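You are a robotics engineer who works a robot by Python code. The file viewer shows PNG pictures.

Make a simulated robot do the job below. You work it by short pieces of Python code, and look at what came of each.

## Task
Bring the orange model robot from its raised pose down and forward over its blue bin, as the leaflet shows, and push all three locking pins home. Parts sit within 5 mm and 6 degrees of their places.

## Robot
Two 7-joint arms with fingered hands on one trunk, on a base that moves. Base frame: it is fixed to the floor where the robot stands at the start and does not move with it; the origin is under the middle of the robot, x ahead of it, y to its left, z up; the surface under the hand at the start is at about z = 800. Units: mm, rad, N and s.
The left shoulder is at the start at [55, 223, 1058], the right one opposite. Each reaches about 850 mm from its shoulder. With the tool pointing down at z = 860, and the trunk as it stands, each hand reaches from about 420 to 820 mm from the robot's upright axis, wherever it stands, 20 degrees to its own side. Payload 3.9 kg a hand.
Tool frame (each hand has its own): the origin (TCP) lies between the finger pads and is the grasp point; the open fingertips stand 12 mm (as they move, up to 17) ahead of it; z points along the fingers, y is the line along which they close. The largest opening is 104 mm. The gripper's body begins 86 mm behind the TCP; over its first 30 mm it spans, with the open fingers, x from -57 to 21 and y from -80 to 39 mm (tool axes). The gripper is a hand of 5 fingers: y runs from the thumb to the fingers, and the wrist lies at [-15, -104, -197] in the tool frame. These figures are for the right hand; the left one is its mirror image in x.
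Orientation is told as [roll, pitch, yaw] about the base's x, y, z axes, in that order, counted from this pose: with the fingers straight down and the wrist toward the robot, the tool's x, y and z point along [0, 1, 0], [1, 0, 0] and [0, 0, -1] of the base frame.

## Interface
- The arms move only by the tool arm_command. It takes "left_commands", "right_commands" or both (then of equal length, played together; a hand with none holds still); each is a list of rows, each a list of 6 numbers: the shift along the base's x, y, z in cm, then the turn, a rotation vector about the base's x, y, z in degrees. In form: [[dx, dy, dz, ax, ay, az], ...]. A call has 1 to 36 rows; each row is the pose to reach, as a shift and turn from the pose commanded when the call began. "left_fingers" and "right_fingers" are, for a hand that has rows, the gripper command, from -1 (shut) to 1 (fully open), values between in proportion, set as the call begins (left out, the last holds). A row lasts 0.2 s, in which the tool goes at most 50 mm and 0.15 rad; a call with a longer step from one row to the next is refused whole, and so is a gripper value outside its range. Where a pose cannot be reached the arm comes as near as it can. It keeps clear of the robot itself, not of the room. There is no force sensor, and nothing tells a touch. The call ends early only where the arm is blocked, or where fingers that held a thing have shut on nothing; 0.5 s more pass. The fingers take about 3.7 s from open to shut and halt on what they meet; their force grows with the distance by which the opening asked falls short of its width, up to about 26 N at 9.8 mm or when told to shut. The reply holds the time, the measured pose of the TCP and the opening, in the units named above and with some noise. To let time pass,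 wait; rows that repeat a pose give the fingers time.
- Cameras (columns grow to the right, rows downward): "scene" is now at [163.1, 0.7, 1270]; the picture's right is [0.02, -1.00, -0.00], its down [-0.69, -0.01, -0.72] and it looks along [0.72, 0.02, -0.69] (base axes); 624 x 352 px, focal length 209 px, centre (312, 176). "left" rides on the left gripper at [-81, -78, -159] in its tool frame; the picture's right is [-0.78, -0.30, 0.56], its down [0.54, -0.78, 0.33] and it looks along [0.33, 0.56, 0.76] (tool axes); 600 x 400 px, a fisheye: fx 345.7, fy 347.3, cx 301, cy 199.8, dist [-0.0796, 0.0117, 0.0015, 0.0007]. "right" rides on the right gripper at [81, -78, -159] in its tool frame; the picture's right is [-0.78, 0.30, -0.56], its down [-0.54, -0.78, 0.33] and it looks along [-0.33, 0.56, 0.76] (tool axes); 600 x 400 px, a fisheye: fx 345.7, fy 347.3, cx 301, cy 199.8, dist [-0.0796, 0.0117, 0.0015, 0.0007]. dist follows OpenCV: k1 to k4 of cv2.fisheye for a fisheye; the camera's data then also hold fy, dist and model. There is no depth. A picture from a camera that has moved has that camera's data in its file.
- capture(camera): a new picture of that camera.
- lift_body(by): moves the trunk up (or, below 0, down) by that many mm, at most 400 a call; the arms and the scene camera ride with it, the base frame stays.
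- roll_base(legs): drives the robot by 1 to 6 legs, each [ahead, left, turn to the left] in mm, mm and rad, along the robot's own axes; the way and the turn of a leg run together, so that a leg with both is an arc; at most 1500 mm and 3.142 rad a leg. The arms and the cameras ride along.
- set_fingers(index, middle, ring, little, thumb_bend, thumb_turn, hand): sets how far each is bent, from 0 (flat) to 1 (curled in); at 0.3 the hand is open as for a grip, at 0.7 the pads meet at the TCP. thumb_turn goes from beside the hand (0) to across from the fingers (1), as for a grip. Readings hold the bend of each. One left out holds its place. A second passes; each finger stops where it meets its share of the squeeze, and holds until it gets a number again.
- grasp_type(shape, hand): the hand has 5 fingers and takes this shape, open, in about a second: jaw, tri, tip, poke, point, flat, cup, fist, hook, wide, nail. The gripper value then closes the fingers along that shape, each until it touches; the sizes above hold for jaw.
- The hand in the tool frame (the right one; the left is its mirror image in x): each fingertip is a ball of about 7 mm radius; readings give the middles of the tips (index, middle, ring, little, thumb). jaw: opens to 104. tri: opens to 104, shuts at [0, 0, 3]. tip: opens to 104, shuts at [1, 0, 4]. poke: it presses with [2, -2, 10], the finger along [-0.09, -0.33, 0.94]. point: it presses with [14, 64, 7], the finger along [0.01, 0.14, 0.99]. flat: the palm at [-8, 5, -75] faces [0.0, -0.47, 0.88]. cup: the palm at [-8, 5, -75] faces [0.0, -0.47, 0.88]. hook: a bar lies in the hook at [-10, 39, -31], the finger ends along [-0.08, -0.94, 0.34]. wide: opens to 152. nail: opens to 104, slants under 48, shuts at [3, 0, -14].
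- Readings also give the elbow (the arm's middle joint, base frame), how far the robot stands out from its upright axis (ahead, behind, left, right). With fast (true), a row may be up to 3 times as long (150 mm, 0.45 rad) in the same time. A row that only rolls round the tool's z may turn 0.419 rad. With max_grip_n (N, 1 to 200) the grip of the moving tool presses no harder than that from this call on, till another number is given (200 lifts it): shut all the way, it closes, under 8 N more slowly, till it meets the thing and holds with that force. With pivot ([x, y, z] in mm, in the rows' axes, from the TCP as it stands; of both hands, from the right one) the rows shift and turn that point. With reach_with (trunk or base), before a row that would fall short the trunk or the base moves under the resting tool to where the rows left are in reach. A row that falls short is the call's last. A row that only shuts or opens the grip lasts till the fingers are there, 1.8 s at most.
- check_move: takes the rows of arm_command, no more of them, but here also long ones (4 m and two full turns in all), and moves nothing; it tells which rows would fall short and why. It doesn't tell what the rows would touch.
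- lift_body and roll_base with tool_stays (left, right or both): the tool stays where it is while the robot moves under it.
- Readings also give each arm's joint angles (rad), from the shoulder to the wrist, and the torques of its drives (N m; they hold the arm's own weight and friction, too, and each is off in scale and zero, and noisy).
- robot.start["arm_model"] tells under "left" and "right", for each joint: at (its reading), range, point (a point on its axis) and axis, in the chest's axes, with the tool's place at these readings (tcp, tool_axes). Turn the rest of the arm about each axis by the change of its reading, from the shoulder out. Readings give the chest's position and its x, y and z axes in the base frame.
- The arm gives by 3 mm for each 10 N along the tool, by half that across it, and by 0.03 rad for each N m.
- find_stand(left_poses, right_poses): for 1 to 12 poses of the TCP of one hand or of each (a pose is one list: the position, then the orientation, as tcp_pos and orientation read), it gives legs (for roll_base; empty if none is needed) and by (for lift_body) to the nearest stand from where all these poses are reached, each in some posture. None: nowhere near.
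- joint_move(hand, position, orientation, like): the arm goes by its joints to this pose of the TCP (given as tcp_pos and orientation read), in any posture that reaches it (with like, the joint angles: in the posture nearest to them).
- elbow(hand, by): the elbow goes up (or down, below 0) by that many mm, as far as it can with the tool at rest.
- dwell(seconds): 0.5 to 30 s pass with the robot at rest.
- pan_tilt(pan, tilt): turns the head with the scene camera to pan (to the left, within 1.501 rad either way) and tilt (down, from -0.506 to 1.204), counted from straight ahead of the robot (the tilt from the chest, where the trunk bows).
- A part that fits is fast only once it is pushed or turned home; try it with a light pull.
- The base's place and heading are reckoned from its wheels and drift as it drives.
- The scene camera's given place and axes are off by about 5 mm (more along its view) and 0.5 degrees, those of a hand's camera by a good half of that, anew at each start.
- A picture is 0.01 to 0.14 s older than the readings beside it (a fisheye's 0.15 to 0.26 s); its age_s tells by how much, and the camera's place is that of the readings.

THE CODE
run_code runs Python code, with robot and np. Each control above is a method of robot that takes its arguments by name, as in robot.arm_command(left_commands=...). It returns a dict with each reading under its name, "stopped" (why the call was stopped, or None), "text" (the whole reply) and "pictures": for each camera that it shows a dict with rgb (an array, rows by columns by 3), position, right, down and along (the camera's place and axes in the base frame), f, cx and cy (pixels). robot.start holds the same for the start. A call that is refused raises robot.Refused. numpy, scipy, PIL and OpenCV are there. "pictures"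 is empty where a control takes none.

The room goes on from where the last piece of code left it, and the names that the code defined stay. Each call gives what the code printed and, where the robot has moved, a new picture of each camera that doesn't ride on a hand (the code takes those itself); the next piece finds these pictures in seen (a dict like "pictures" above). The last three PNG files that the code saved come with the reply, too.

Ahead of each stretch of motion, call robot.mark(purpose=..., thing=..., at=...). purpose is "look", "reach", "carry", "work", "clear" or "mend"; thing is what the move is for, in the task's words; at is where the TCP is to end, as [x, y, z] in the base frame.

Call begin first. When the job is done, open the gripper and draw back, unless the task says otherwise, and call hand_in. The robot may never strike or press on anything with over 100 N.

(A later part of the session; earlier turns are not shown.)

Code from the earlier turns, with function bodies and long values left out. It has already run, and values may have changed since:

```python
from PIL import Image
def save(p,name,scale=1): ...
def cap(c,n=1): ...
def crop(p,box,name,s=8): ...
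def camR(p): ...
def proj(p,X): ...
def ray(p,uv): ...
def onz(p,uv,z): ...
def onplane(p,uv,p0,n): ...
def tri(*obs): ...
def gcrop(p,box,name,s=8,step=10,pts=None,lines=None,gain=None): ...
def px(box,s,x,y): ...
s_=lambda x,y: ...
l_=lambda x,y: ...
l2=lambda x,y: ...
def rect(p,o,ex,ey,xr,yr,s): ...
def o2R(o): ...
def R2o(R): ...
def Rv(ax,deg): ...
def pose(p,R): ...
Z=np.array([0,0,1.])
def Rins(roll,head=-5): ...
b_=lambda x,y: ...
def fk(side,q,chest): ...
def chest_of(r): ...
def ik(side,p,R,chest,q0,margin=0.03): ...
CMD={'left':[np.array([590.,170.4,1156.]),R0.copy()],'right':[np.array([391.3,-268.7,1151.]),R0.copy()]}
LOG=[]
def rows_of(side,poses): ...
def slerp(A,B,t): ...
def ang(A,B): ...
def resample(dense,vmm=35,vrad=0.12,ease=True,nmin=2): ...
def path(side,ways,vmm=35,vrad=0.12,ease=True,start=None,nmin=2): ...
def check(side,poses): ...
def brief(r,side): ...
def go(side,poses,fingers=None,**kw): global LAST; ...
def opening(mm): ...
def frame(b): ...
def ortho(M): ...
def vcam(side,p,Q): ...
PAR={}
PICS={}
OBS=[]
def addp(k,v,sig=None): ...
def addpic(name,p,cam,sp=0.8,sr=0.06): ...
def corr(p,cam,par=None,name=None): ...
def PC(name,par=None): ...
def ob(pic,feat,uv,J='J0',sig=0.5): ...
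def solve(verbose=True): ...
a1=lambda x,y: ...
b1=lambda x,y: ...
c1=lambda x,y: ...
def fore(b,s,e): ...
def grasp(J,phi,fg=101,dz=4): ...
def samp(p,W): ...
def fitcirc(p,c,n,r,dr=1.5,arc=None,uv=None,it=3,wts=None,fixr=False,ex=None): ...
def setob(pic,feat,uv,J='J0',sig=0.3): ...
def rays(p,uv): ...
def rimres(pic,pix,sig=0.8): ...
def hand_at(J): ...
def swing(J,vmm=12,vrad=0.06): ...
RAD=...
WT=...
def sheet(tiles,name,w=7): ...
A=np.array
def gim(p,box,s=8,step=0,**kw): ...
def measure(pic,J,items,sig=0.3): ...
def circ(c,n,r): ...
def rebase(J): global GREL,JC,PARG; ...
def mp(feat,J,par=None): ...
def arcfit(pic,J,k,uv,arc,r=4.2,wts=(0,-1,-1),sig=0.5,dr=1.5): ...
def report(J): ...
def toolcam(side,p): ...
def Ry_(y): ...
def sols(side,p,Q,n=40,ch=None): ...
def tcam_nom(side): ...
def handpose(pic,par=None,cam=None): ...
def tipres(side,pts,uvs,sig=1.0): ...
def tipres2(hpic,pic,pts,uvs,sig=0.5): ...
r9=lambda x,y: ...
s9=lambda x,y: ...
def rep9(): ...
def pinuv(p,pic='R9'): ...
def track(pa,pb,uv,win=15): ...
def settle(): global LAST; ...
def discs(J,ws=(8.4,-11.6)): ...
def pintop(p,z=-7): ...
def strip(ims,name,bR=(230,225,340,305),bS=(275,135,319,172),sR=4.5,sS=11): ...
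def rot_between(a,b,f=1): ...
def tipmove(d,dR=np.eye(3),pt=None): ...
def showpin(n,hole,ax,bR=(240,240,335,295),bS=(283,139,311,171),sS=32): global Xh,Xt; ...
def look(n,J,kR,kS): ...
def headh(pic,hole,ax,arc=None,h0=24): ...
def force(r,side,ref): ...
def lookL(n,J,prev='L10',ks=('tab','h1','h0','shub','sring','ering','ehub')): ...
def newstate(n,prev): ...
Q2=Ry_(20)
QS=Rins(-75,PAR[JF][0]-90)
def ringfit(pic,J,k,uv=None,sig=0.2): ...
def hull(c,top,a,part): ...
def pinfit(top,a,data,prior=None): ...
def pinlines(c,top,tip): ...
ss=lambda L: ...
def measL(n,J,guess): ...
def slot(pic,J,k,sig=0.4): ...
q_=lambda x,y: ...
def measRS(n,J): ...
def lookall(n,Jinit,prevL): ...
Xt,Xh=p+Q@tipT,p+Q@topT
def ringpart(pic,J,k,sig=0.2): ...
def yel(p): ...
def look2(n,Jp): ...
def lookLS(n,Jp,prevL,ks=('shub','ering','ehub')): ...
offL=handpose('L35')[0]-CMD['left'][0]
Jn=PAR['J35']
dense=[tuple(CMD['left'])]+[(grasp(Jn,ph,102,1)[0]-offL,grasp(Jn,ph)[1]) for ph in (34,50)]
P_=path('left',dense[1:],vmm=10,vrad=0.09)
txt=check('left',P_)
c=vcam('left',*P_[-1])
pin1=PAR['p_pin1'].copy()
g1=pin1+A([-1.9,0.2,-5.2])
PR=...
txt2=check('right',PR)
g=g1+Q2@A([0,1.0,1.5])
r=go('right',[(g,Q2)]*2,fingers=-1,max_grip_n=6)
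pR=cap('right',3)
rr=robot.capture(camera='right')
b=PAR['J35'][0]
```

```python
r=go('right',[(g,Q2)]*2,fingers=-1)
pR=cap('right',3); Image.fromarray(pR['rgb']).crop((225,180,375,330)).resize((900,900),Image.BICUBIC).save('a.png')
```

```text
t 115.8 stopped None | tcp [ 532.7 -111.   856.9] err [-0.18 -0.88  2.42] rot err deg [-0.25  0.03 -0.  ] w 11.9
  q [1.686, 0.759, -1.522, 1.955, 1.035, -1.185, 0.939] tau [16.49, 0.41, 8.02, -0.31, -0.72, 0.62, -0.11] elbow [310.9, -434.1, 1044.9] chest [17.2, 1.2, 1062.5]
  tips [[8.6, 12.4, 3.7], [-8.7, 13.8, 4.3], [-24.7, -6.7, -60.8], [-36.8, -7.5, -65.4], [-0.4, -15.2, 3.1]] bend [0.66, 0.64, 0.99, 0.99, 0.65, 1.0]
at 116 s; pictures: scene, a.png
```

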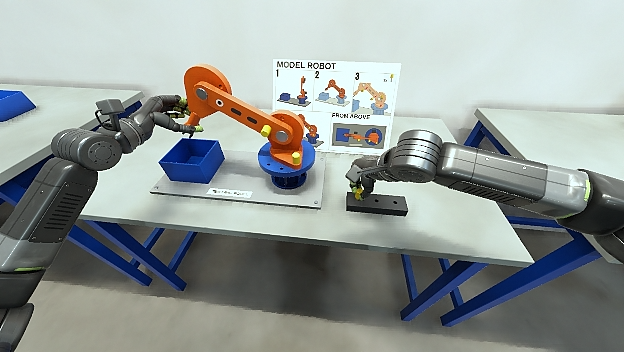

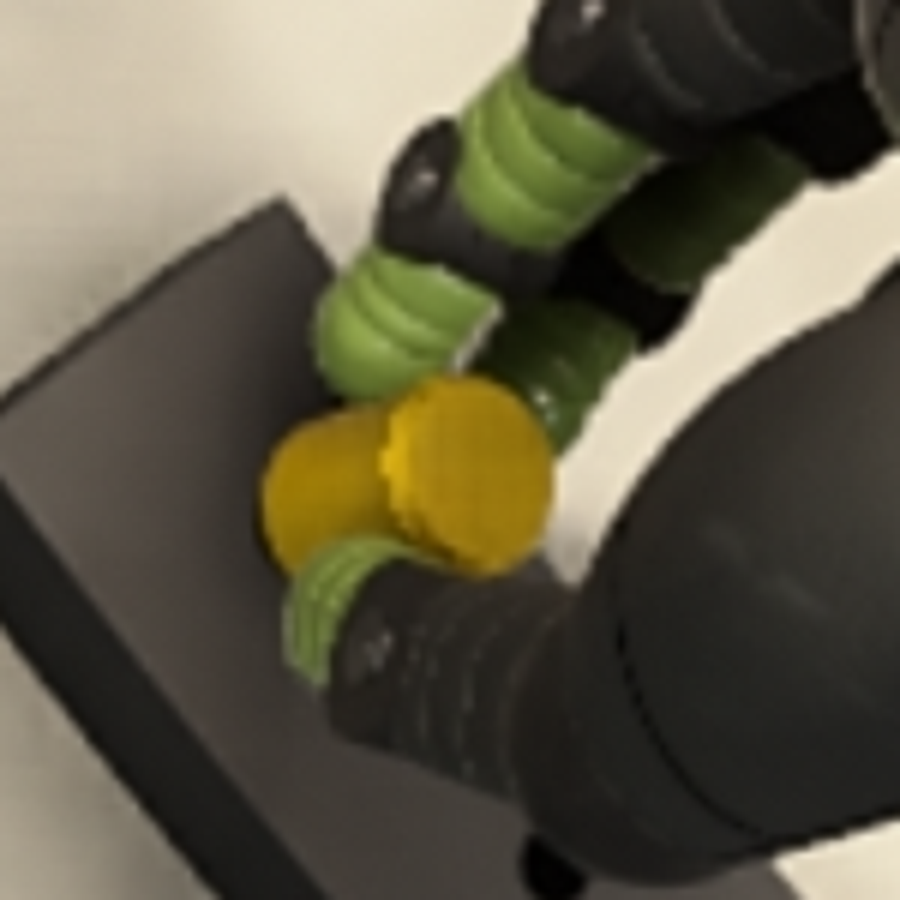

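```python
b=84.6
u,w=frame(b); holeE=mp('ering','J35'); QS=Rins(-75,b-90)
pE=holeE+w*66 - QS@A([0,1.0,0])+A([1.5,0,0])
print(holeE,pE)
ways=[(g+A([0,0,20]),Q2),(g+A([0,0,46]),Q2),((505,-60,965),slerp(Q2,QS,.42)),((508,100,1025),slerp(Q2,QS,.82)),(pE+w*26+A([0,-14,-3]),QS),(pE,QS)]
P=path('right',ways,28,0.10)
print(len(P)); 
for p,Q in P: print(p.round(0),(p+Q@A([0,0,53])).round(0))
print(check('right',P))
```

```text
[ 620.36  232.61 1059.21] [ 556.06  237.86 1058.95]
24
[ 533. -110.  864.] [ 533. -110.  811.]
[ 533. -110.  882.] [ 533. -110.  829.]
[ 533. -110.  905.] [ 534. -111.  852.]
[ 530. -108.  918.] [ 536. -111.  865.]
[ 526. -104.  928.] [ 536. -109.  876.]
[521. -97. 936.] [ 535. -105.  886.]
[515. -90. 943.] [534. -98. 894.]
[510. -81. 950.] [533. -91. 903.]
[507. -71. 957.] [533. -82. 912.]
[505. -61. 964.] [535. -73. 923.]
[505. -48. 973.] [539. -61. 935.]
[505. -30. 982.] [543. -43. 947.]
[506.  -7. 991.] [546. -21. 959.]
[ 506.   17. 1000.] [549.   5. 972.]
[ 506.   44. 1008.] [552.  31. 985.]
[ 507.   70. 1016.] [555.  59. 997.]
[ 508.   96. 1024.] [ 558.   86. 1009.]
[ 509.  122. 1031.] [ 560.  113. 1020.]
[ 512.  149. 1038.] [ 563.  141. 1029.]
[ 515.  176. 1044.] [ 567.  168. 1038.]
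[ 521.  202. 1050.] [ 573.  196. 1047.]
[ 531.  227. 1056.] [ 584.  222. 1056.]
[ 547.  235. 1058.] [ 600.  230. 1058.]
[ 556.  238. 1059.] [ 609.  233. 1059.]
every row is in reach
right fingertips at the last pose, as now bent (base frame): [[561.0, 251.0, 1054.0], [561.0, 249.0, 1071.0], [494.0, 230.0, 1081.0], [488.0, 227.0, 1092.0], [557.0, 223.0, 1055.0]]
at 116 s; pictures: scene
```

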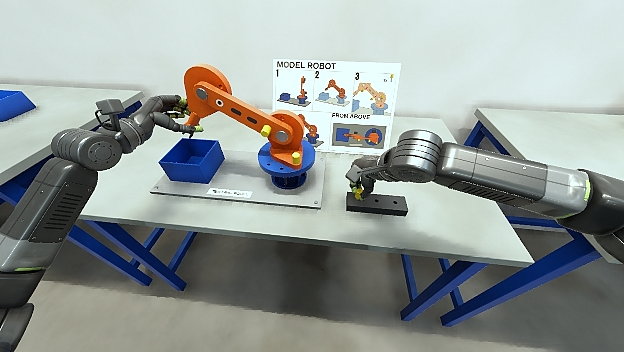

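```python
robot.mark(purpose='carry',thing='third locking pin',at=[float(x) for x in pE])
r=go('right',P+[P[-1]]*2)
for n,c in [('R37','right'),('L37','left'),('S37','scene')]:
    addpic(n,cap(c,4),c,1,.07)
showpin('37',holeE,w,(240,225,350,300),(200,90,240,125),24)
Image.fromarray(PICS['L37']['rgb'] if 'rgb' in PICS['L37'] else PC('L37')['rgb']).resize((1200,800)).save('c.png')
```

```text
t 121.5 stopped None | tcp [ 555.5  238.8 1059.8] err [-0.56  0.94  0.85] rot err deg [-0.26  0.13 -0.12] w 11.5
  q [1.731, -0.161, -1.593, 1.567, -0.175, -1.203, 0.297] tau [17.02, 0.83, 8.22, -0.28, -1.55, -0.23, -0.02] elbow [377.4, -148.8, 1056.5] chest [19.5, 3.3, 1061.0]
  tips [[8.6, 12.4, 3.7], [-9.6, 12.8, 4.5], [-25.2, -4.1, -63.6], [-37.7, -4.8, -70.1], [-0.4, -15.2, 3.1]] bend [0.66, 0.65, 1.0, 1.0, 0.66, 1.0]
hand-cmd [0.04 1.55 2.86] tip-hole [-13.51   3.13   2.91] top-hole [-69.34   7.38   2.33]
at 122 s; pictures: scene, a.png, b.png, c.png
```

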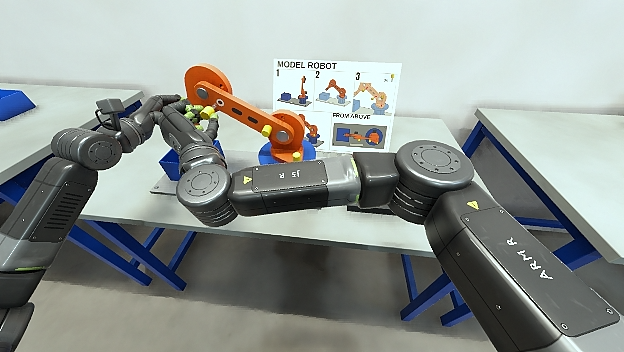

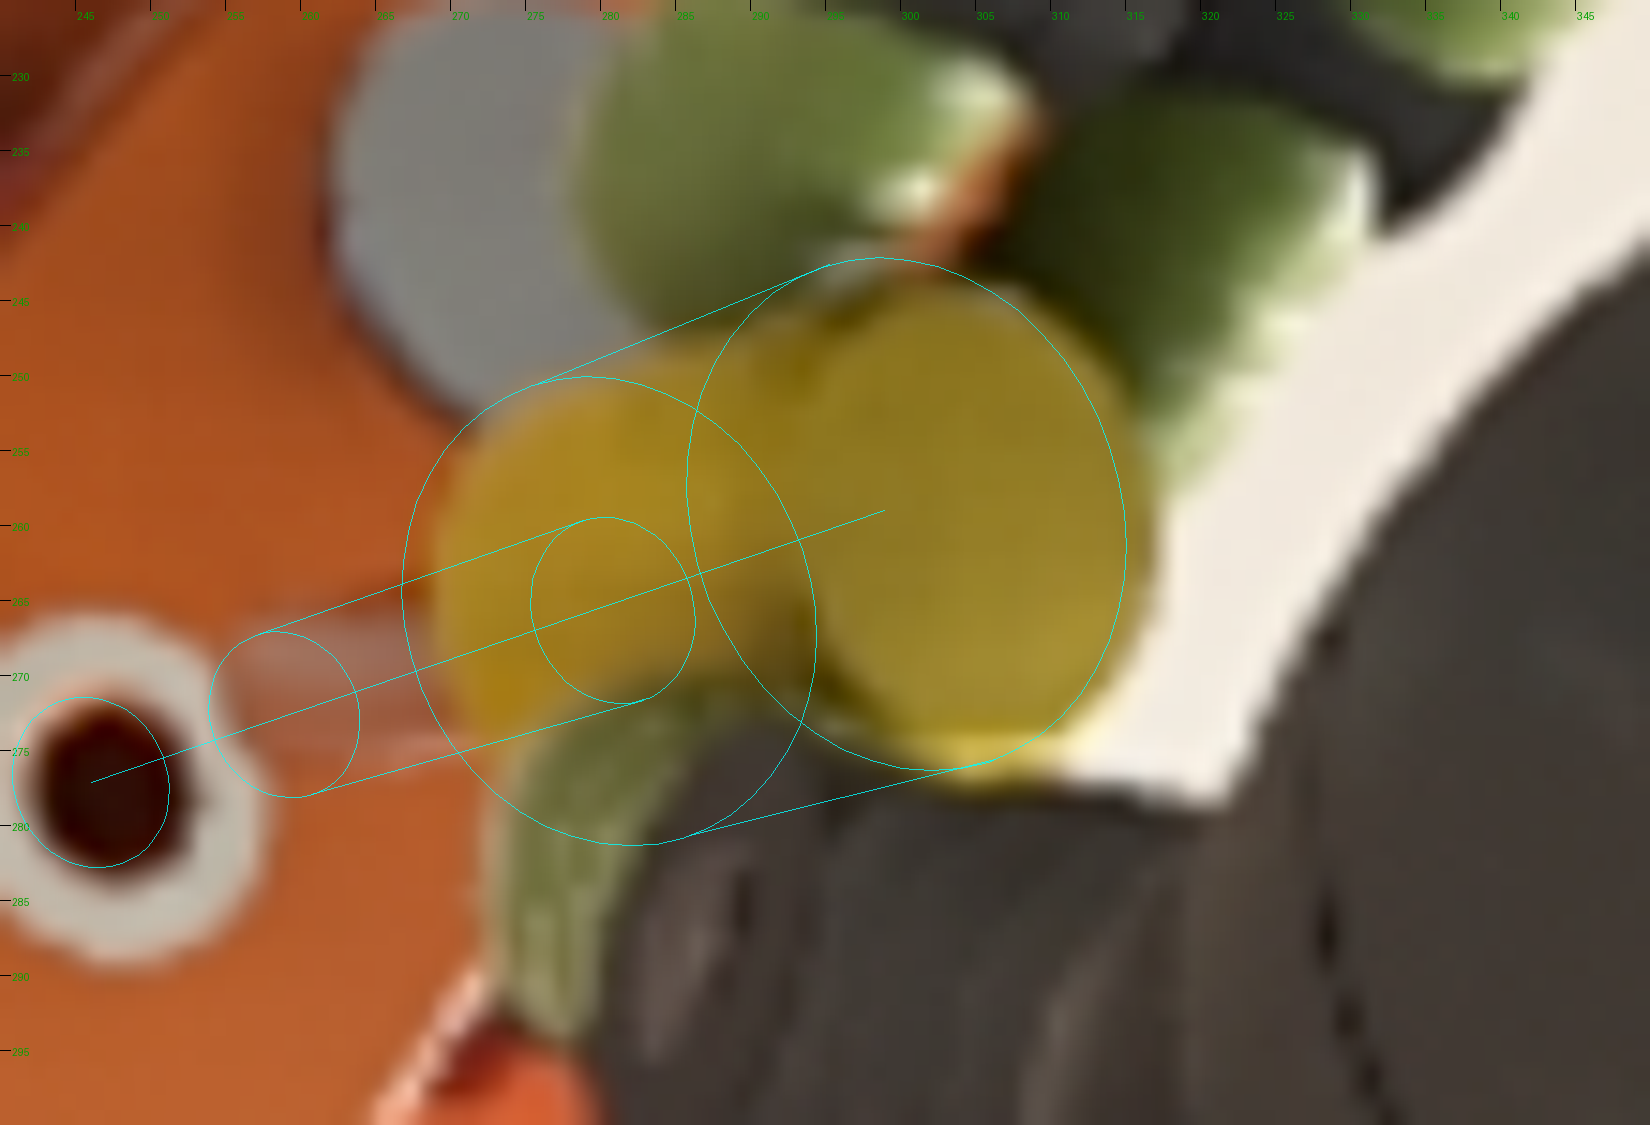

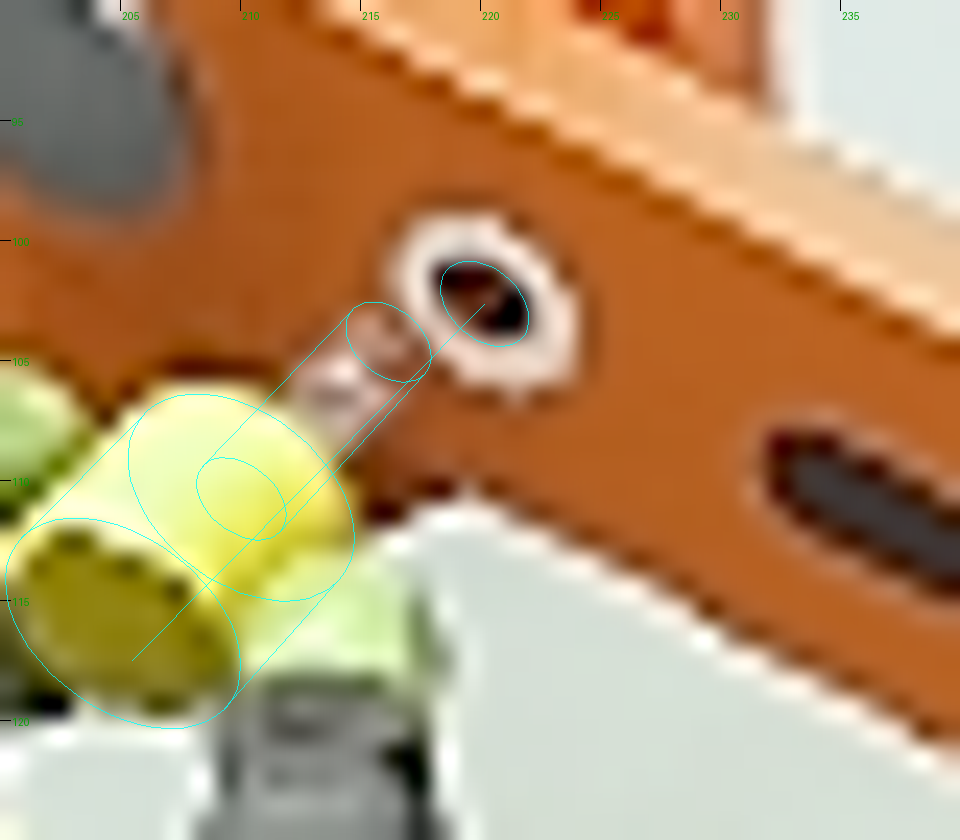

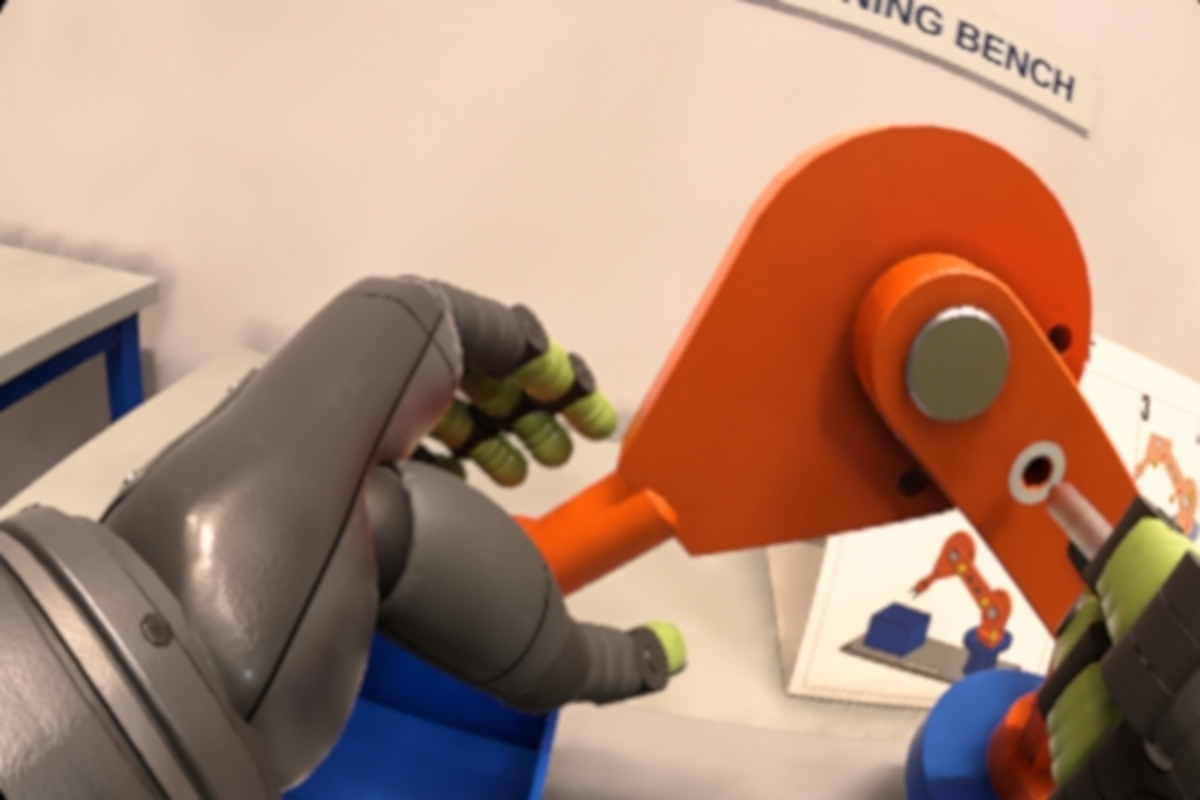

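```python
gcrop(PC('L37'),(490,205,590,305),'a.png',11,5,gain=0.75,lines=pinlines(PC('L37'),Xh,Xt)+[circ(holeE,w,4.25),A([holeE,holeE+w*70])])
Image.fromarray(PC('R37')['rgb']).resize((1200,800)).save('b.png')
gcrop(PC('R37'),(230,235,325,300),'c.png',15,5,gain=0.75)
```

```text
at 122 s; pictures: a.png, b.png, c.png
```

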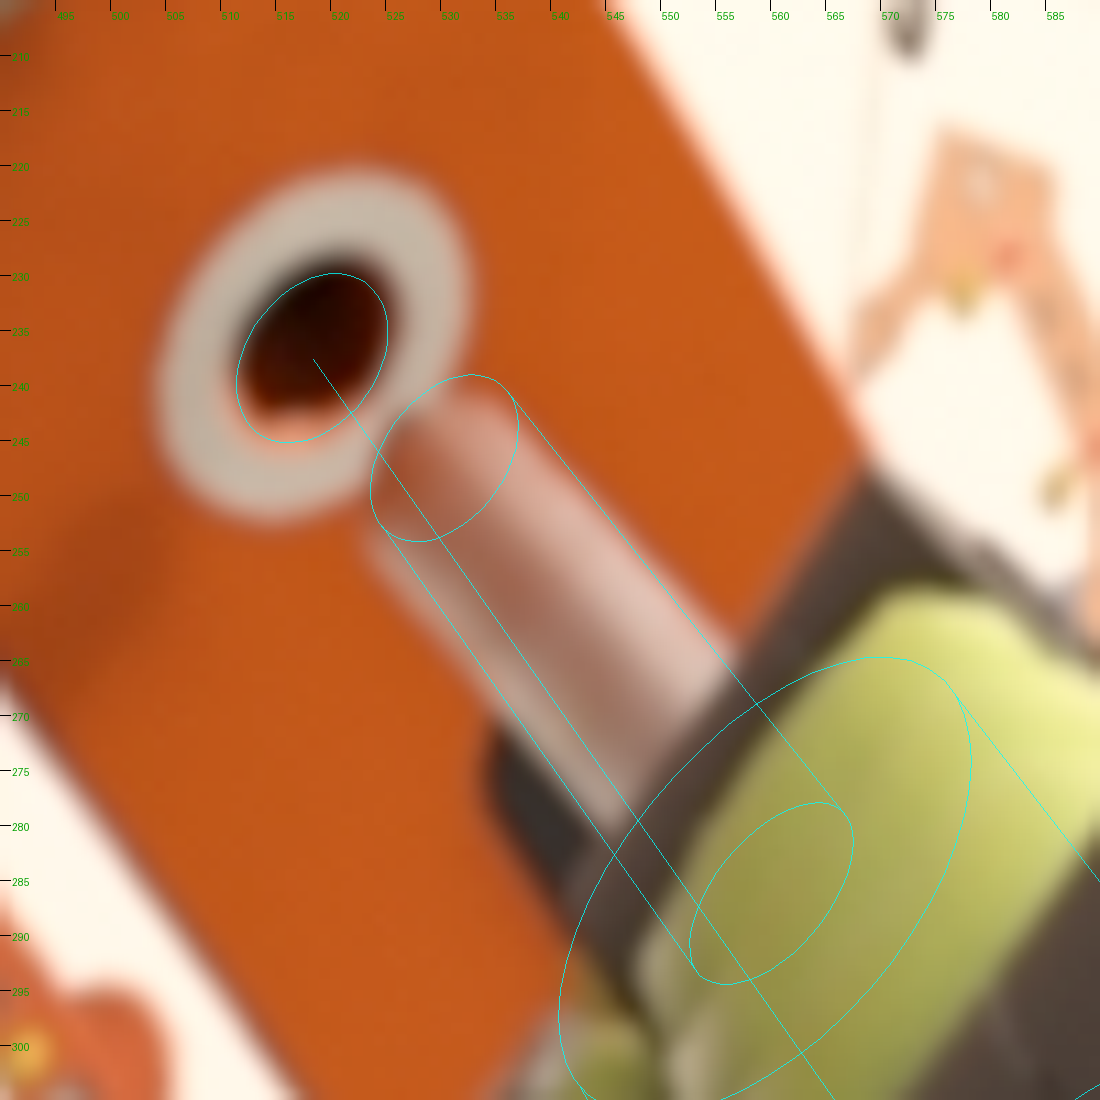

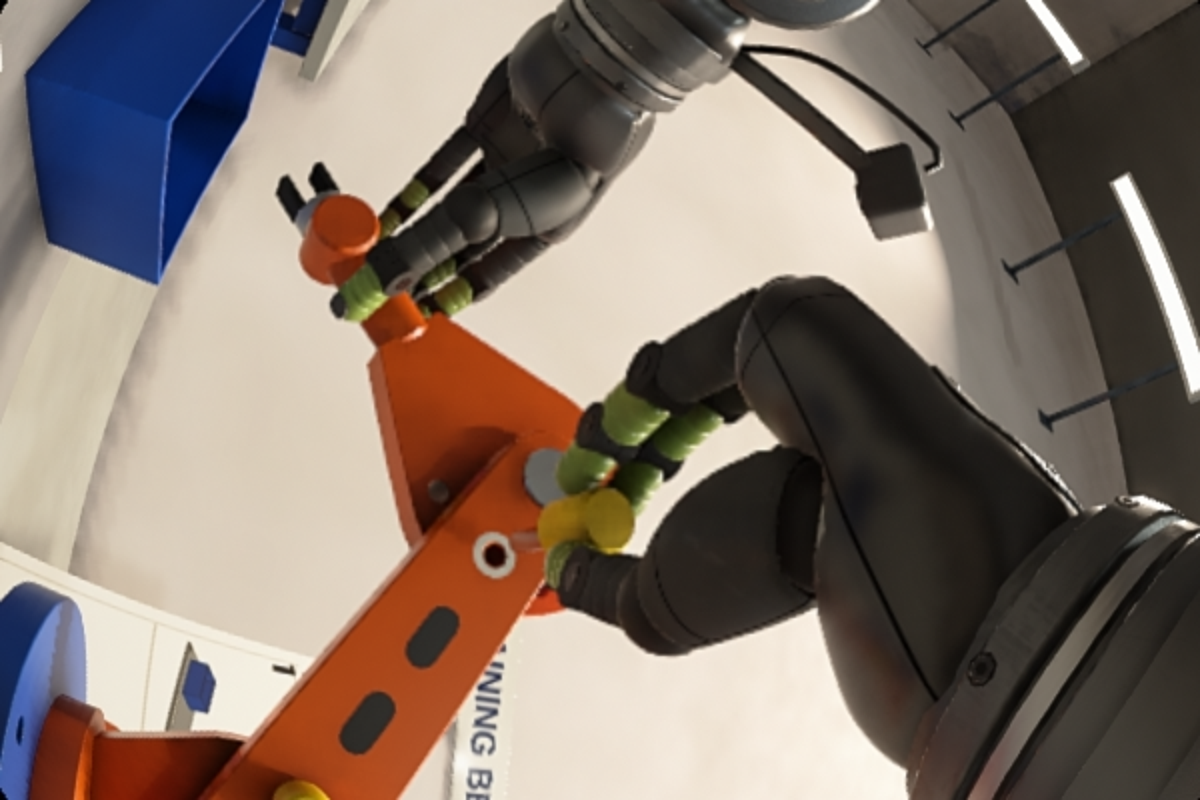

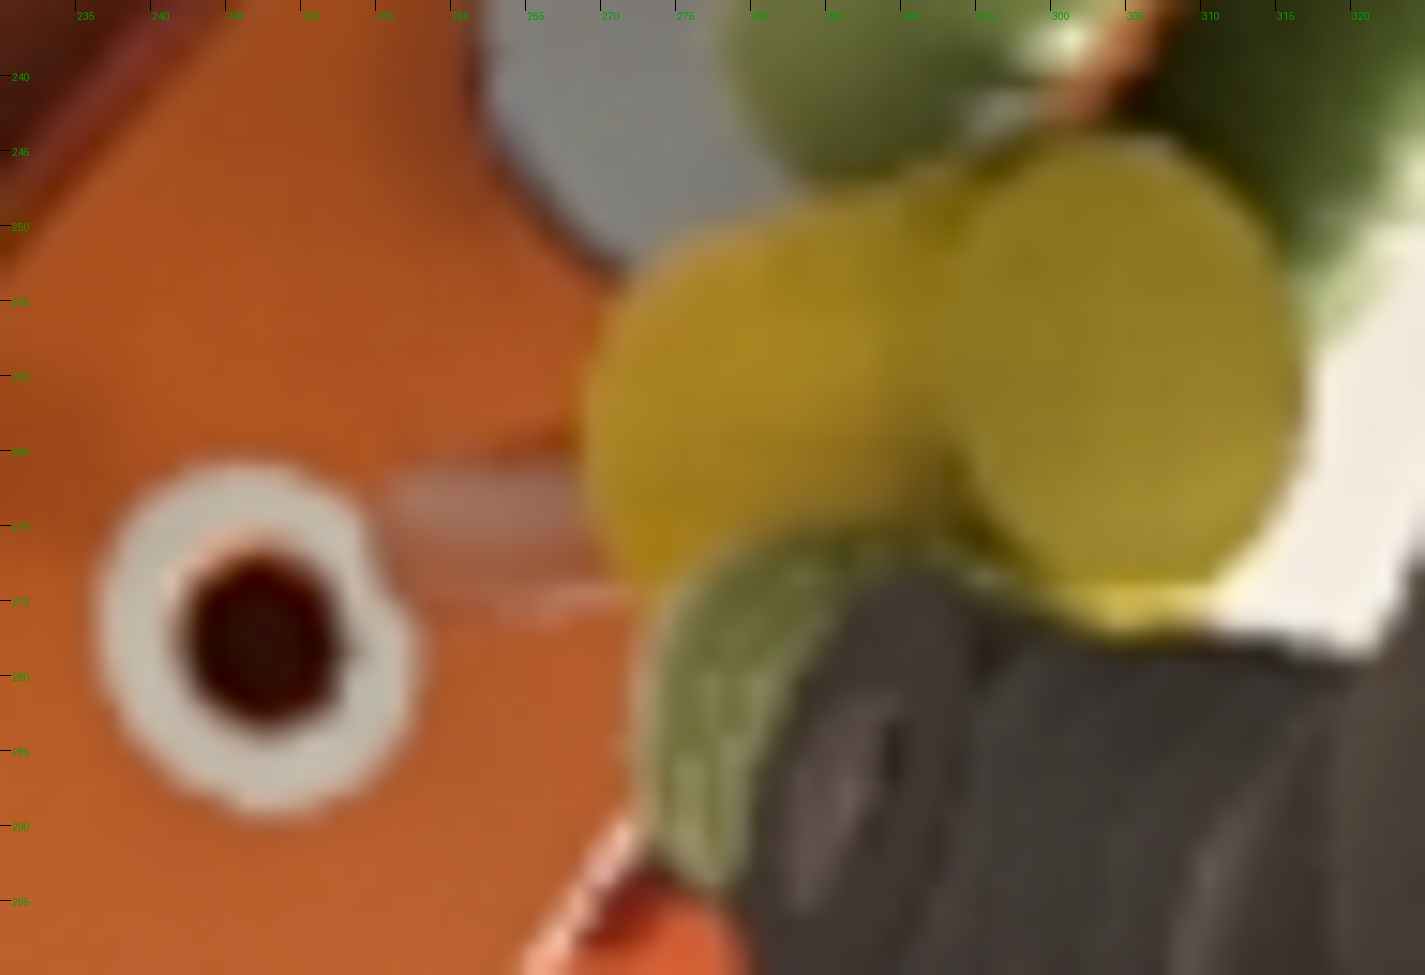

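```python
addp('J37',PAR['J35'],3)
T=[]
for pic in ['R37','L37','S37']:
    ringfit(pic,'J37','ering')
T+=measure('L37','J37',[('ehub',None),('e0',(456,240)),('e2',(530,169))]) if 'e0' in RAD else []
T+=measure('S37','J37',[('ehub',None),('shub',None)])
slot('R37','J37','slot1'); slot('R37','J37','slot2'); slot('S37','J37','slot1'); slot('S37','J37','slot2')
im=Image.new('RGB',(200*len(T),200)); [im.paste(t,(200*i,0)) for i,t in enumerate(T)]; im.save('a.png')
print(RAD,WT)
```

```text
R37 ering [247.24 277.52] 8.59 0.25
L37 ering [518.84 236.63] 8.68 0.22
S37 ering [220.32 102.7 ] 8.54 0.2
L37 ehub [479.59 182.88] r 13.08 rms 0.09
L37 e0 [457.14 240.34] r 4.74 rms 0.42
L37 e2 [530.14 169.31] r 3.67 rms 0.34
S37 ehub [202.47  93.61] r 12.87 rms 0.36
S37 shub [282.48 136.36] r 15.89 rms 0.32
{'ehub': 13, 'shub': 15.7, 'ering': 8.7, 'sring': 8.7, 'e0': 4.3, 'e1': 4.3, 'e2': 4.3, 's0': 4.3, 's1': 4.3, 'tab': 4, 'h0': 4.3, 'h1': 4.3, 'h2': 4.3} {'e0': [1, -0.5, -0.5], 'e1': [1, -0.5, -0.5], 'e2': [1, -0.5, -0.5], 's0': [1, -0.3, -0.3], 's1': [1, -0.3, -0.3], 'ehub': [1, -0.5, -0.5], 'shub': [1, -0.5, -0.5], 'ering': [0, 0, -1], 'sring': [0, 0, -1], 'tab': [1, 0, 0], 'h0': [-0.5, 0, 1], 'h1': [-0.5, 0, 1], 'h2': [-0.5, 0, 1]}
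at 122 s; pictures: a.png
```

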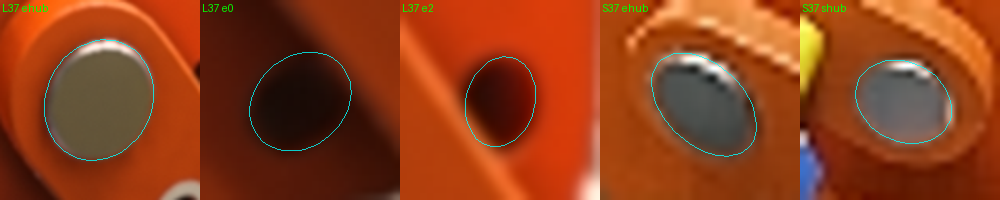

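```python
setob('L37','e0',(457.0,240.4),'J37',0.8); setob('L37','e2',(530.3,169.5),'J37',0.8)
solve(False); report('J37')
holeE=mp('ering','J37'); u,w=frame(PAR['J37'][0])
for pic in ['R37','L37','S37']:
    print(pic,[(o[1],(proj(PC(pic),mp(o[1],'J37'))[0]-o[2]).round(2).tolist()) for o in OBS if o[0]==pic])
cR,cL,cS=PC('R37'),PC('L37'),PC('S37')
fR=lambda L:[(230+x/15,235+y/15) for x,y in L]
fL=lambda L:[(490+x/11,205+y/11) for x,y in L]
fS=lambda L:[(200+x/24,90+y/24) for x,y in L]
data=[(cR,'head',fR([(582,420),(600,330),(650,262),(720,225),(800,200),(900,175),(1090,133),(1200,162),(1270,240),(1310,380),(1295,480),(1240,570),(1130,645),(595,510),(625,580)]),0.4),
      (cR,'shaft',fR([(372,545),(392,590),(380,485),(440,460),(540,622),(600,612)]),0.6),
      (cL,'shaft',fL([(520,405),(600,495),(700,600),(365,560),(430,640),(500,725),(600,840),(470,390),(410,412),(378,460)]),0.5),
      (cS,'head',fS([(30,520),(110,430),(200,378),(300,410),(355,500)]),0.5)]
top,a=pinfit(Xh,(Xt-Xh)/56,data)
tip=top+a*56
p,Q=handpose('R37'); tipT=Q.T@(tip-p); topT=Q.T@(top-p); print('tipT',tipT,'topT',topT)
print('tip-hole uwz',(tip-holeE)@u,(tip-holeE)@w,(tip-holeE)[2],'axis err deg',np.degrees(a@u),np.degrees(a[2]))
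showpin('37',holeE,w,(230,235,325,300),(195,90,235,125),24)
gcrop(cL,(490,205,590,305),'c.png',9,5,gain=0.75,lines=pinlines(cL,Xh,Xt)+[circ(holeE,w,4.25),A([holeE,holeE+w*70])])
```

```text
cost 185.7 dof 782
J37 [83.59 60.62 51.17] misalign base [-1.32] sh 0.62 el [-0.57] | from start 68.81634669842009 60.31908961607403 44.61064070888899
{'tab': [574.0, 58.8, 923.3], 'sring': [609.6, 128.4, 1000.6], 'ering': [621.3, 232.5, 1059.6]}
R37 [('ering', [0.03, -0.0]), ('slot1', [-0.08, -0.0]), ('slot2', [-0.11, 0.02])]
L37 [('ering', [0.02, 0.01]), ('ehub', [0.14, -0.15]), ('e0', [-0.49, 0.42]), ('e2', [-0.25, -0.45])]
S37 [('ering', [0.01, -0.06]), ('ehub', [0.14, 0.08]), ('shub', [-0.19, 0.27]), ('slot1', [-0.03, 0.02]), ('slot2', [-0.0, -0.02])]
pinfit res [ 0.2  0.9  1.   0.7  0.4 -1.1 -2.1  0.6  0.9  0.2 -0.7 -1.5  2.  -0.4 -0.3 -0.2 -0.7  0.8 -0.1  1.3  1.7  3.4  3.6  4.7  2.9  2.5  2.   0.5  0.1 -0.1 -0.9
  0.4  1.2  1.7  2.1  1. ]
tipT [ 0.13  2.19 50.72] topT [-1.52  0.42 -5.23]
tip-hole uwz 2.4430129881112506 14.717236519642956 1.8794255922032335 axis err deg 3.1685114360897373 -1.029193894672761
hand-cmd [0.2 1.4 2. ] tip-hole [-14.35   4.07   1.88] top-hole [-70.25   7.24   2.89]
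at 122 s; pictures: a.png, b.png, c.png
```

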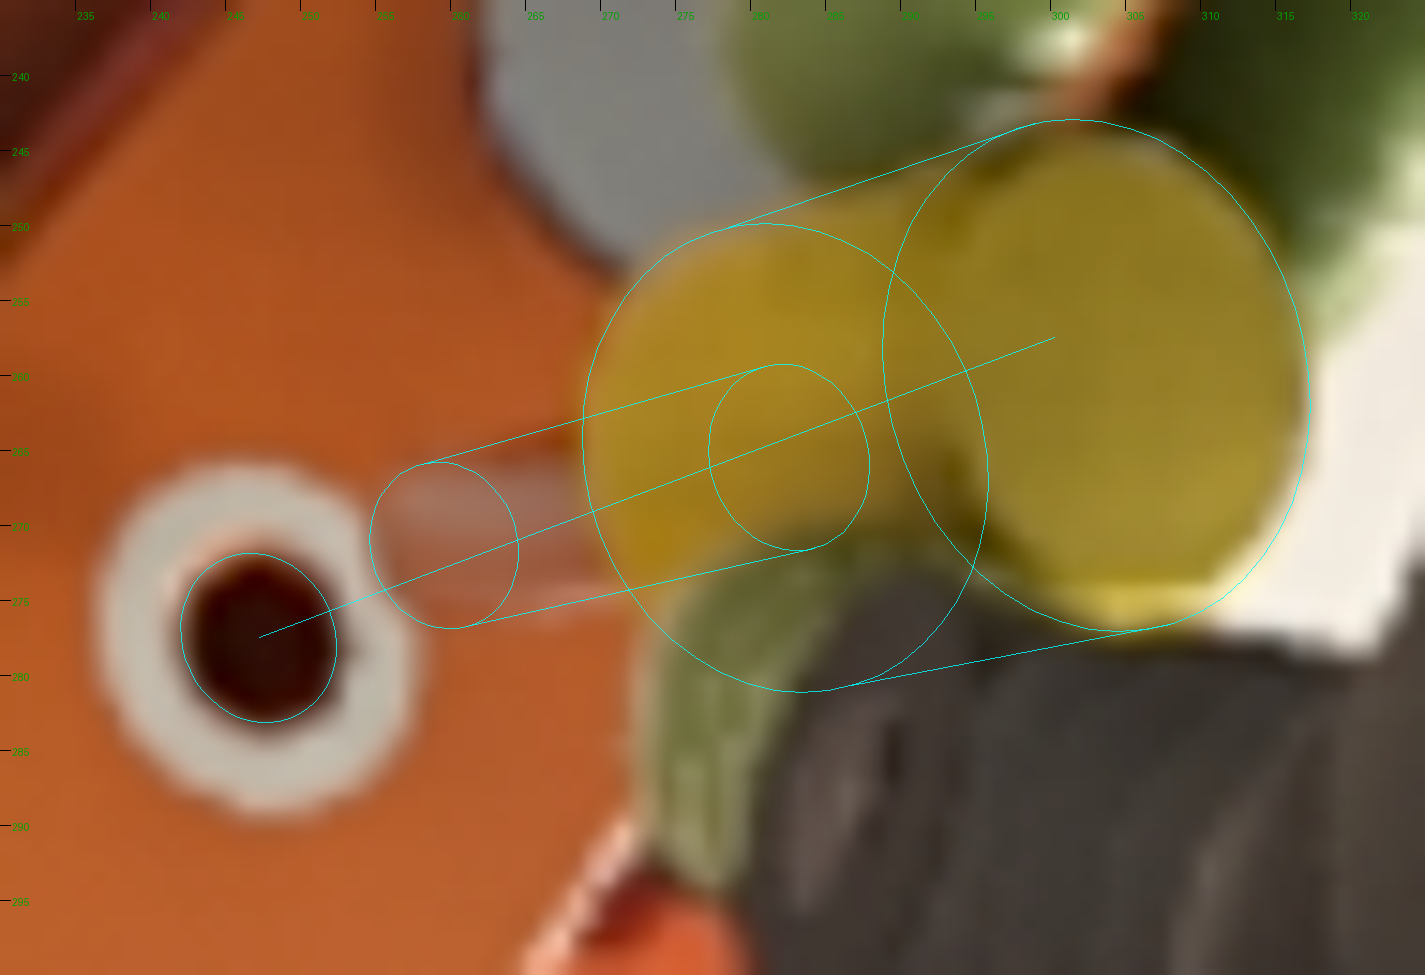

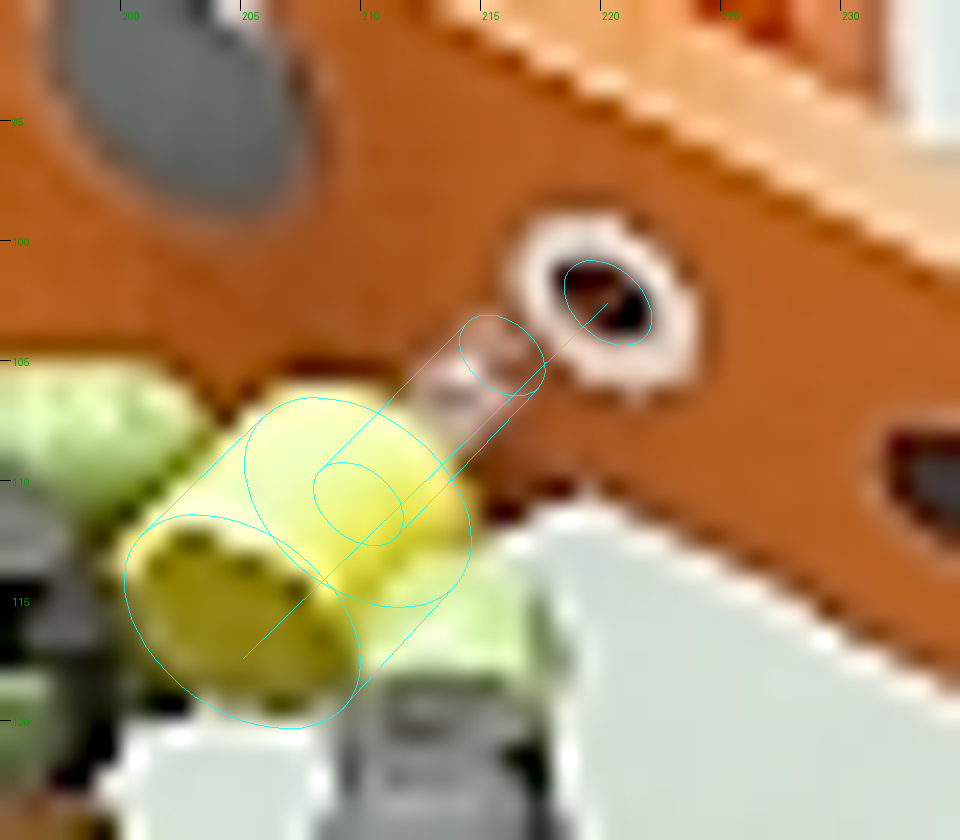

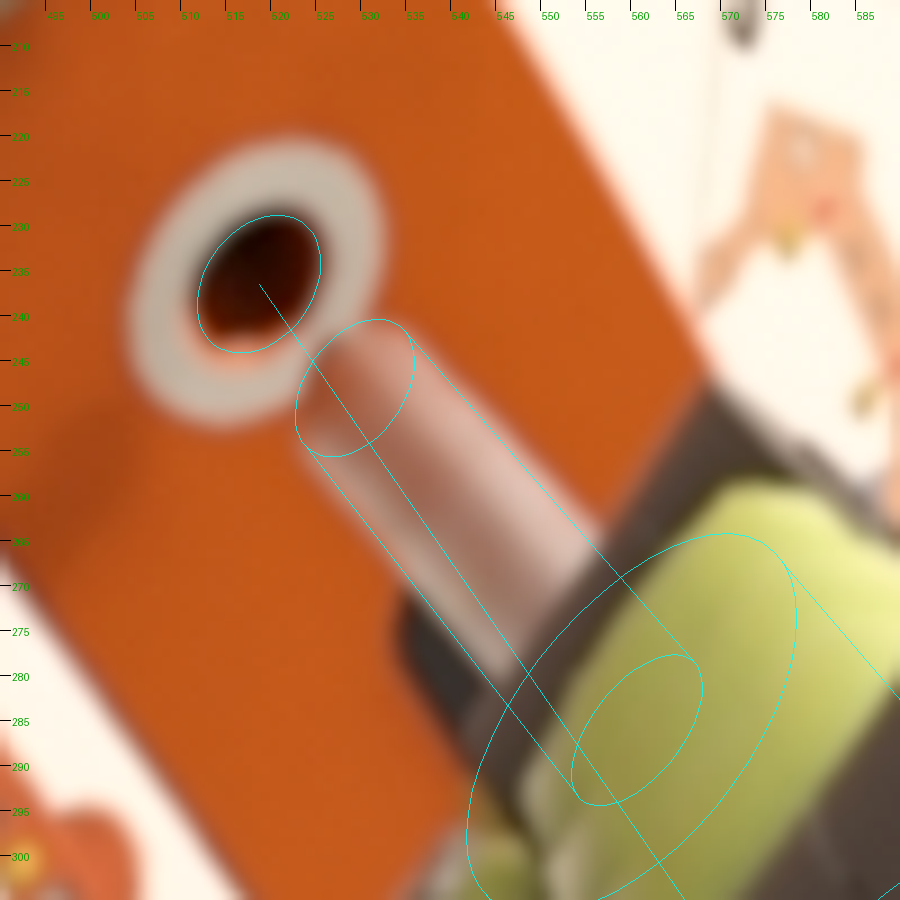

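```python
dR=rot_between(a,-w)
d=(holeE+w*3.5+A([0,0,0.3]))-tip
pt_,Qt_=tipmove(d,dR)
print(d,pt_)
robot.mark(purpose='carry',thing='third locking pin',at=[float(x) for x in pt_])
P=path('right',[(pt_,Qt_)],5,0.03,nmin=3)
r=go('right',P+[P[-1]]*2)
def snap(n,J0_,k=4):
    for nn,c in [('R'+n,'right'),('L'+n,'left'),('S'+n,'scene')]:
        addpic(nn,cap(c,k),c,1,.07)
snap('38','J37')
for pic in ['R38','L38','S38']: ringpart(pic,'J37','ering')
measure('L38','J37',[('ehub',None)]); measure('S38','J37',[('ehub',None),('shub',None)])
for pic in ['R38','S38']:
    for k in ['slot1','slot2']: slot(pic,'J37',k)
solve(False); report('J37'); holeE=mp('ering','J37'); u,w=frame(PAR['J37'][0])
showpin('38',holeE,w,(235,235,325,300),(195,90,235,125),24)
cL=PC('L38')
gcrop(cL,(490,205,590,305),'c.png',11,5,gain=0.75,lines=pinlines(cL,Xh,Xt)+[circ(holeE,w,4.25),A([holeE,holeE+w*70])])
print('tip uwz',(Xt-holeE)@u,(Xt-holeE)@w,(Xt-holeE)[2],'top',(Xh-holeE)@u,(Xh-holeE)[2])
```

```text
[10.87 -3.68 -1.58] [ 567.18  236.97 1056.46]
t 123.1 stopped None | tcp [ 568.4  237.7 1055.7] err [ 1.22  0.73 -0.76] rot err deg [-0.2   0.22 -0.12] w 10.7
  q [1.719, -0.19, -1.604, 1.506, -0.201, -1.23, 0.295] tau [17.32, 0.05, 8.26, -0.65, -1.47, -0.37, -0.07] elbow [373.2, -141.4, 1053.4] chest [19.5, 3.3, 1061.0]
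  tips [[8.6, 12.4, 3.7], [-8.2, 14.0, 3.8], [-25.2, -4.1, -63.6], [-37.7, -4.8, -70.1], [-0.4, -15.2, 3.1]] bend [0.66, 0.65, 1.0, 1.0, 0.66, 1.0]
R38 ering [259.06 272.23] 0.12
L38 ering [519.48 236.04] 0.07
S38 ering [220.34 102.72] 0.2
L38 ehub [480.39 182.47] r 13.16 rms 0.15
S38 ehub [202.48  93.64] r 12.97 rms 0.36
S38 shub [282.44 136.37] r 15.91 rms 0.41
cost 188.9 dof 802
J37 [83.68 60.7  51.22] misalign base [-1.22] sh 0.7 el [-0.55] | from start 68.92259385447889 60.39830989397491 44.63274430638475
{'tab': [574.1, 58.6, 923.3], 'sring': [609.5, 128.3, 1000.6], 'ering': [621.0, 232.5, 1059.4]}
hand-cmd [-0.16  1.13 -0.19] tip-hole [-3.58  0.04 -1.95] top-hole [-59.22   6.44  -1.65]
tip uwz -0.3525265553794624 3.5657812244540197 -1.950242389241339 top -0.12139498558365548 -1.6451887617449756
at 123 s; pictures: scene, a.png, b.png, c.png
```

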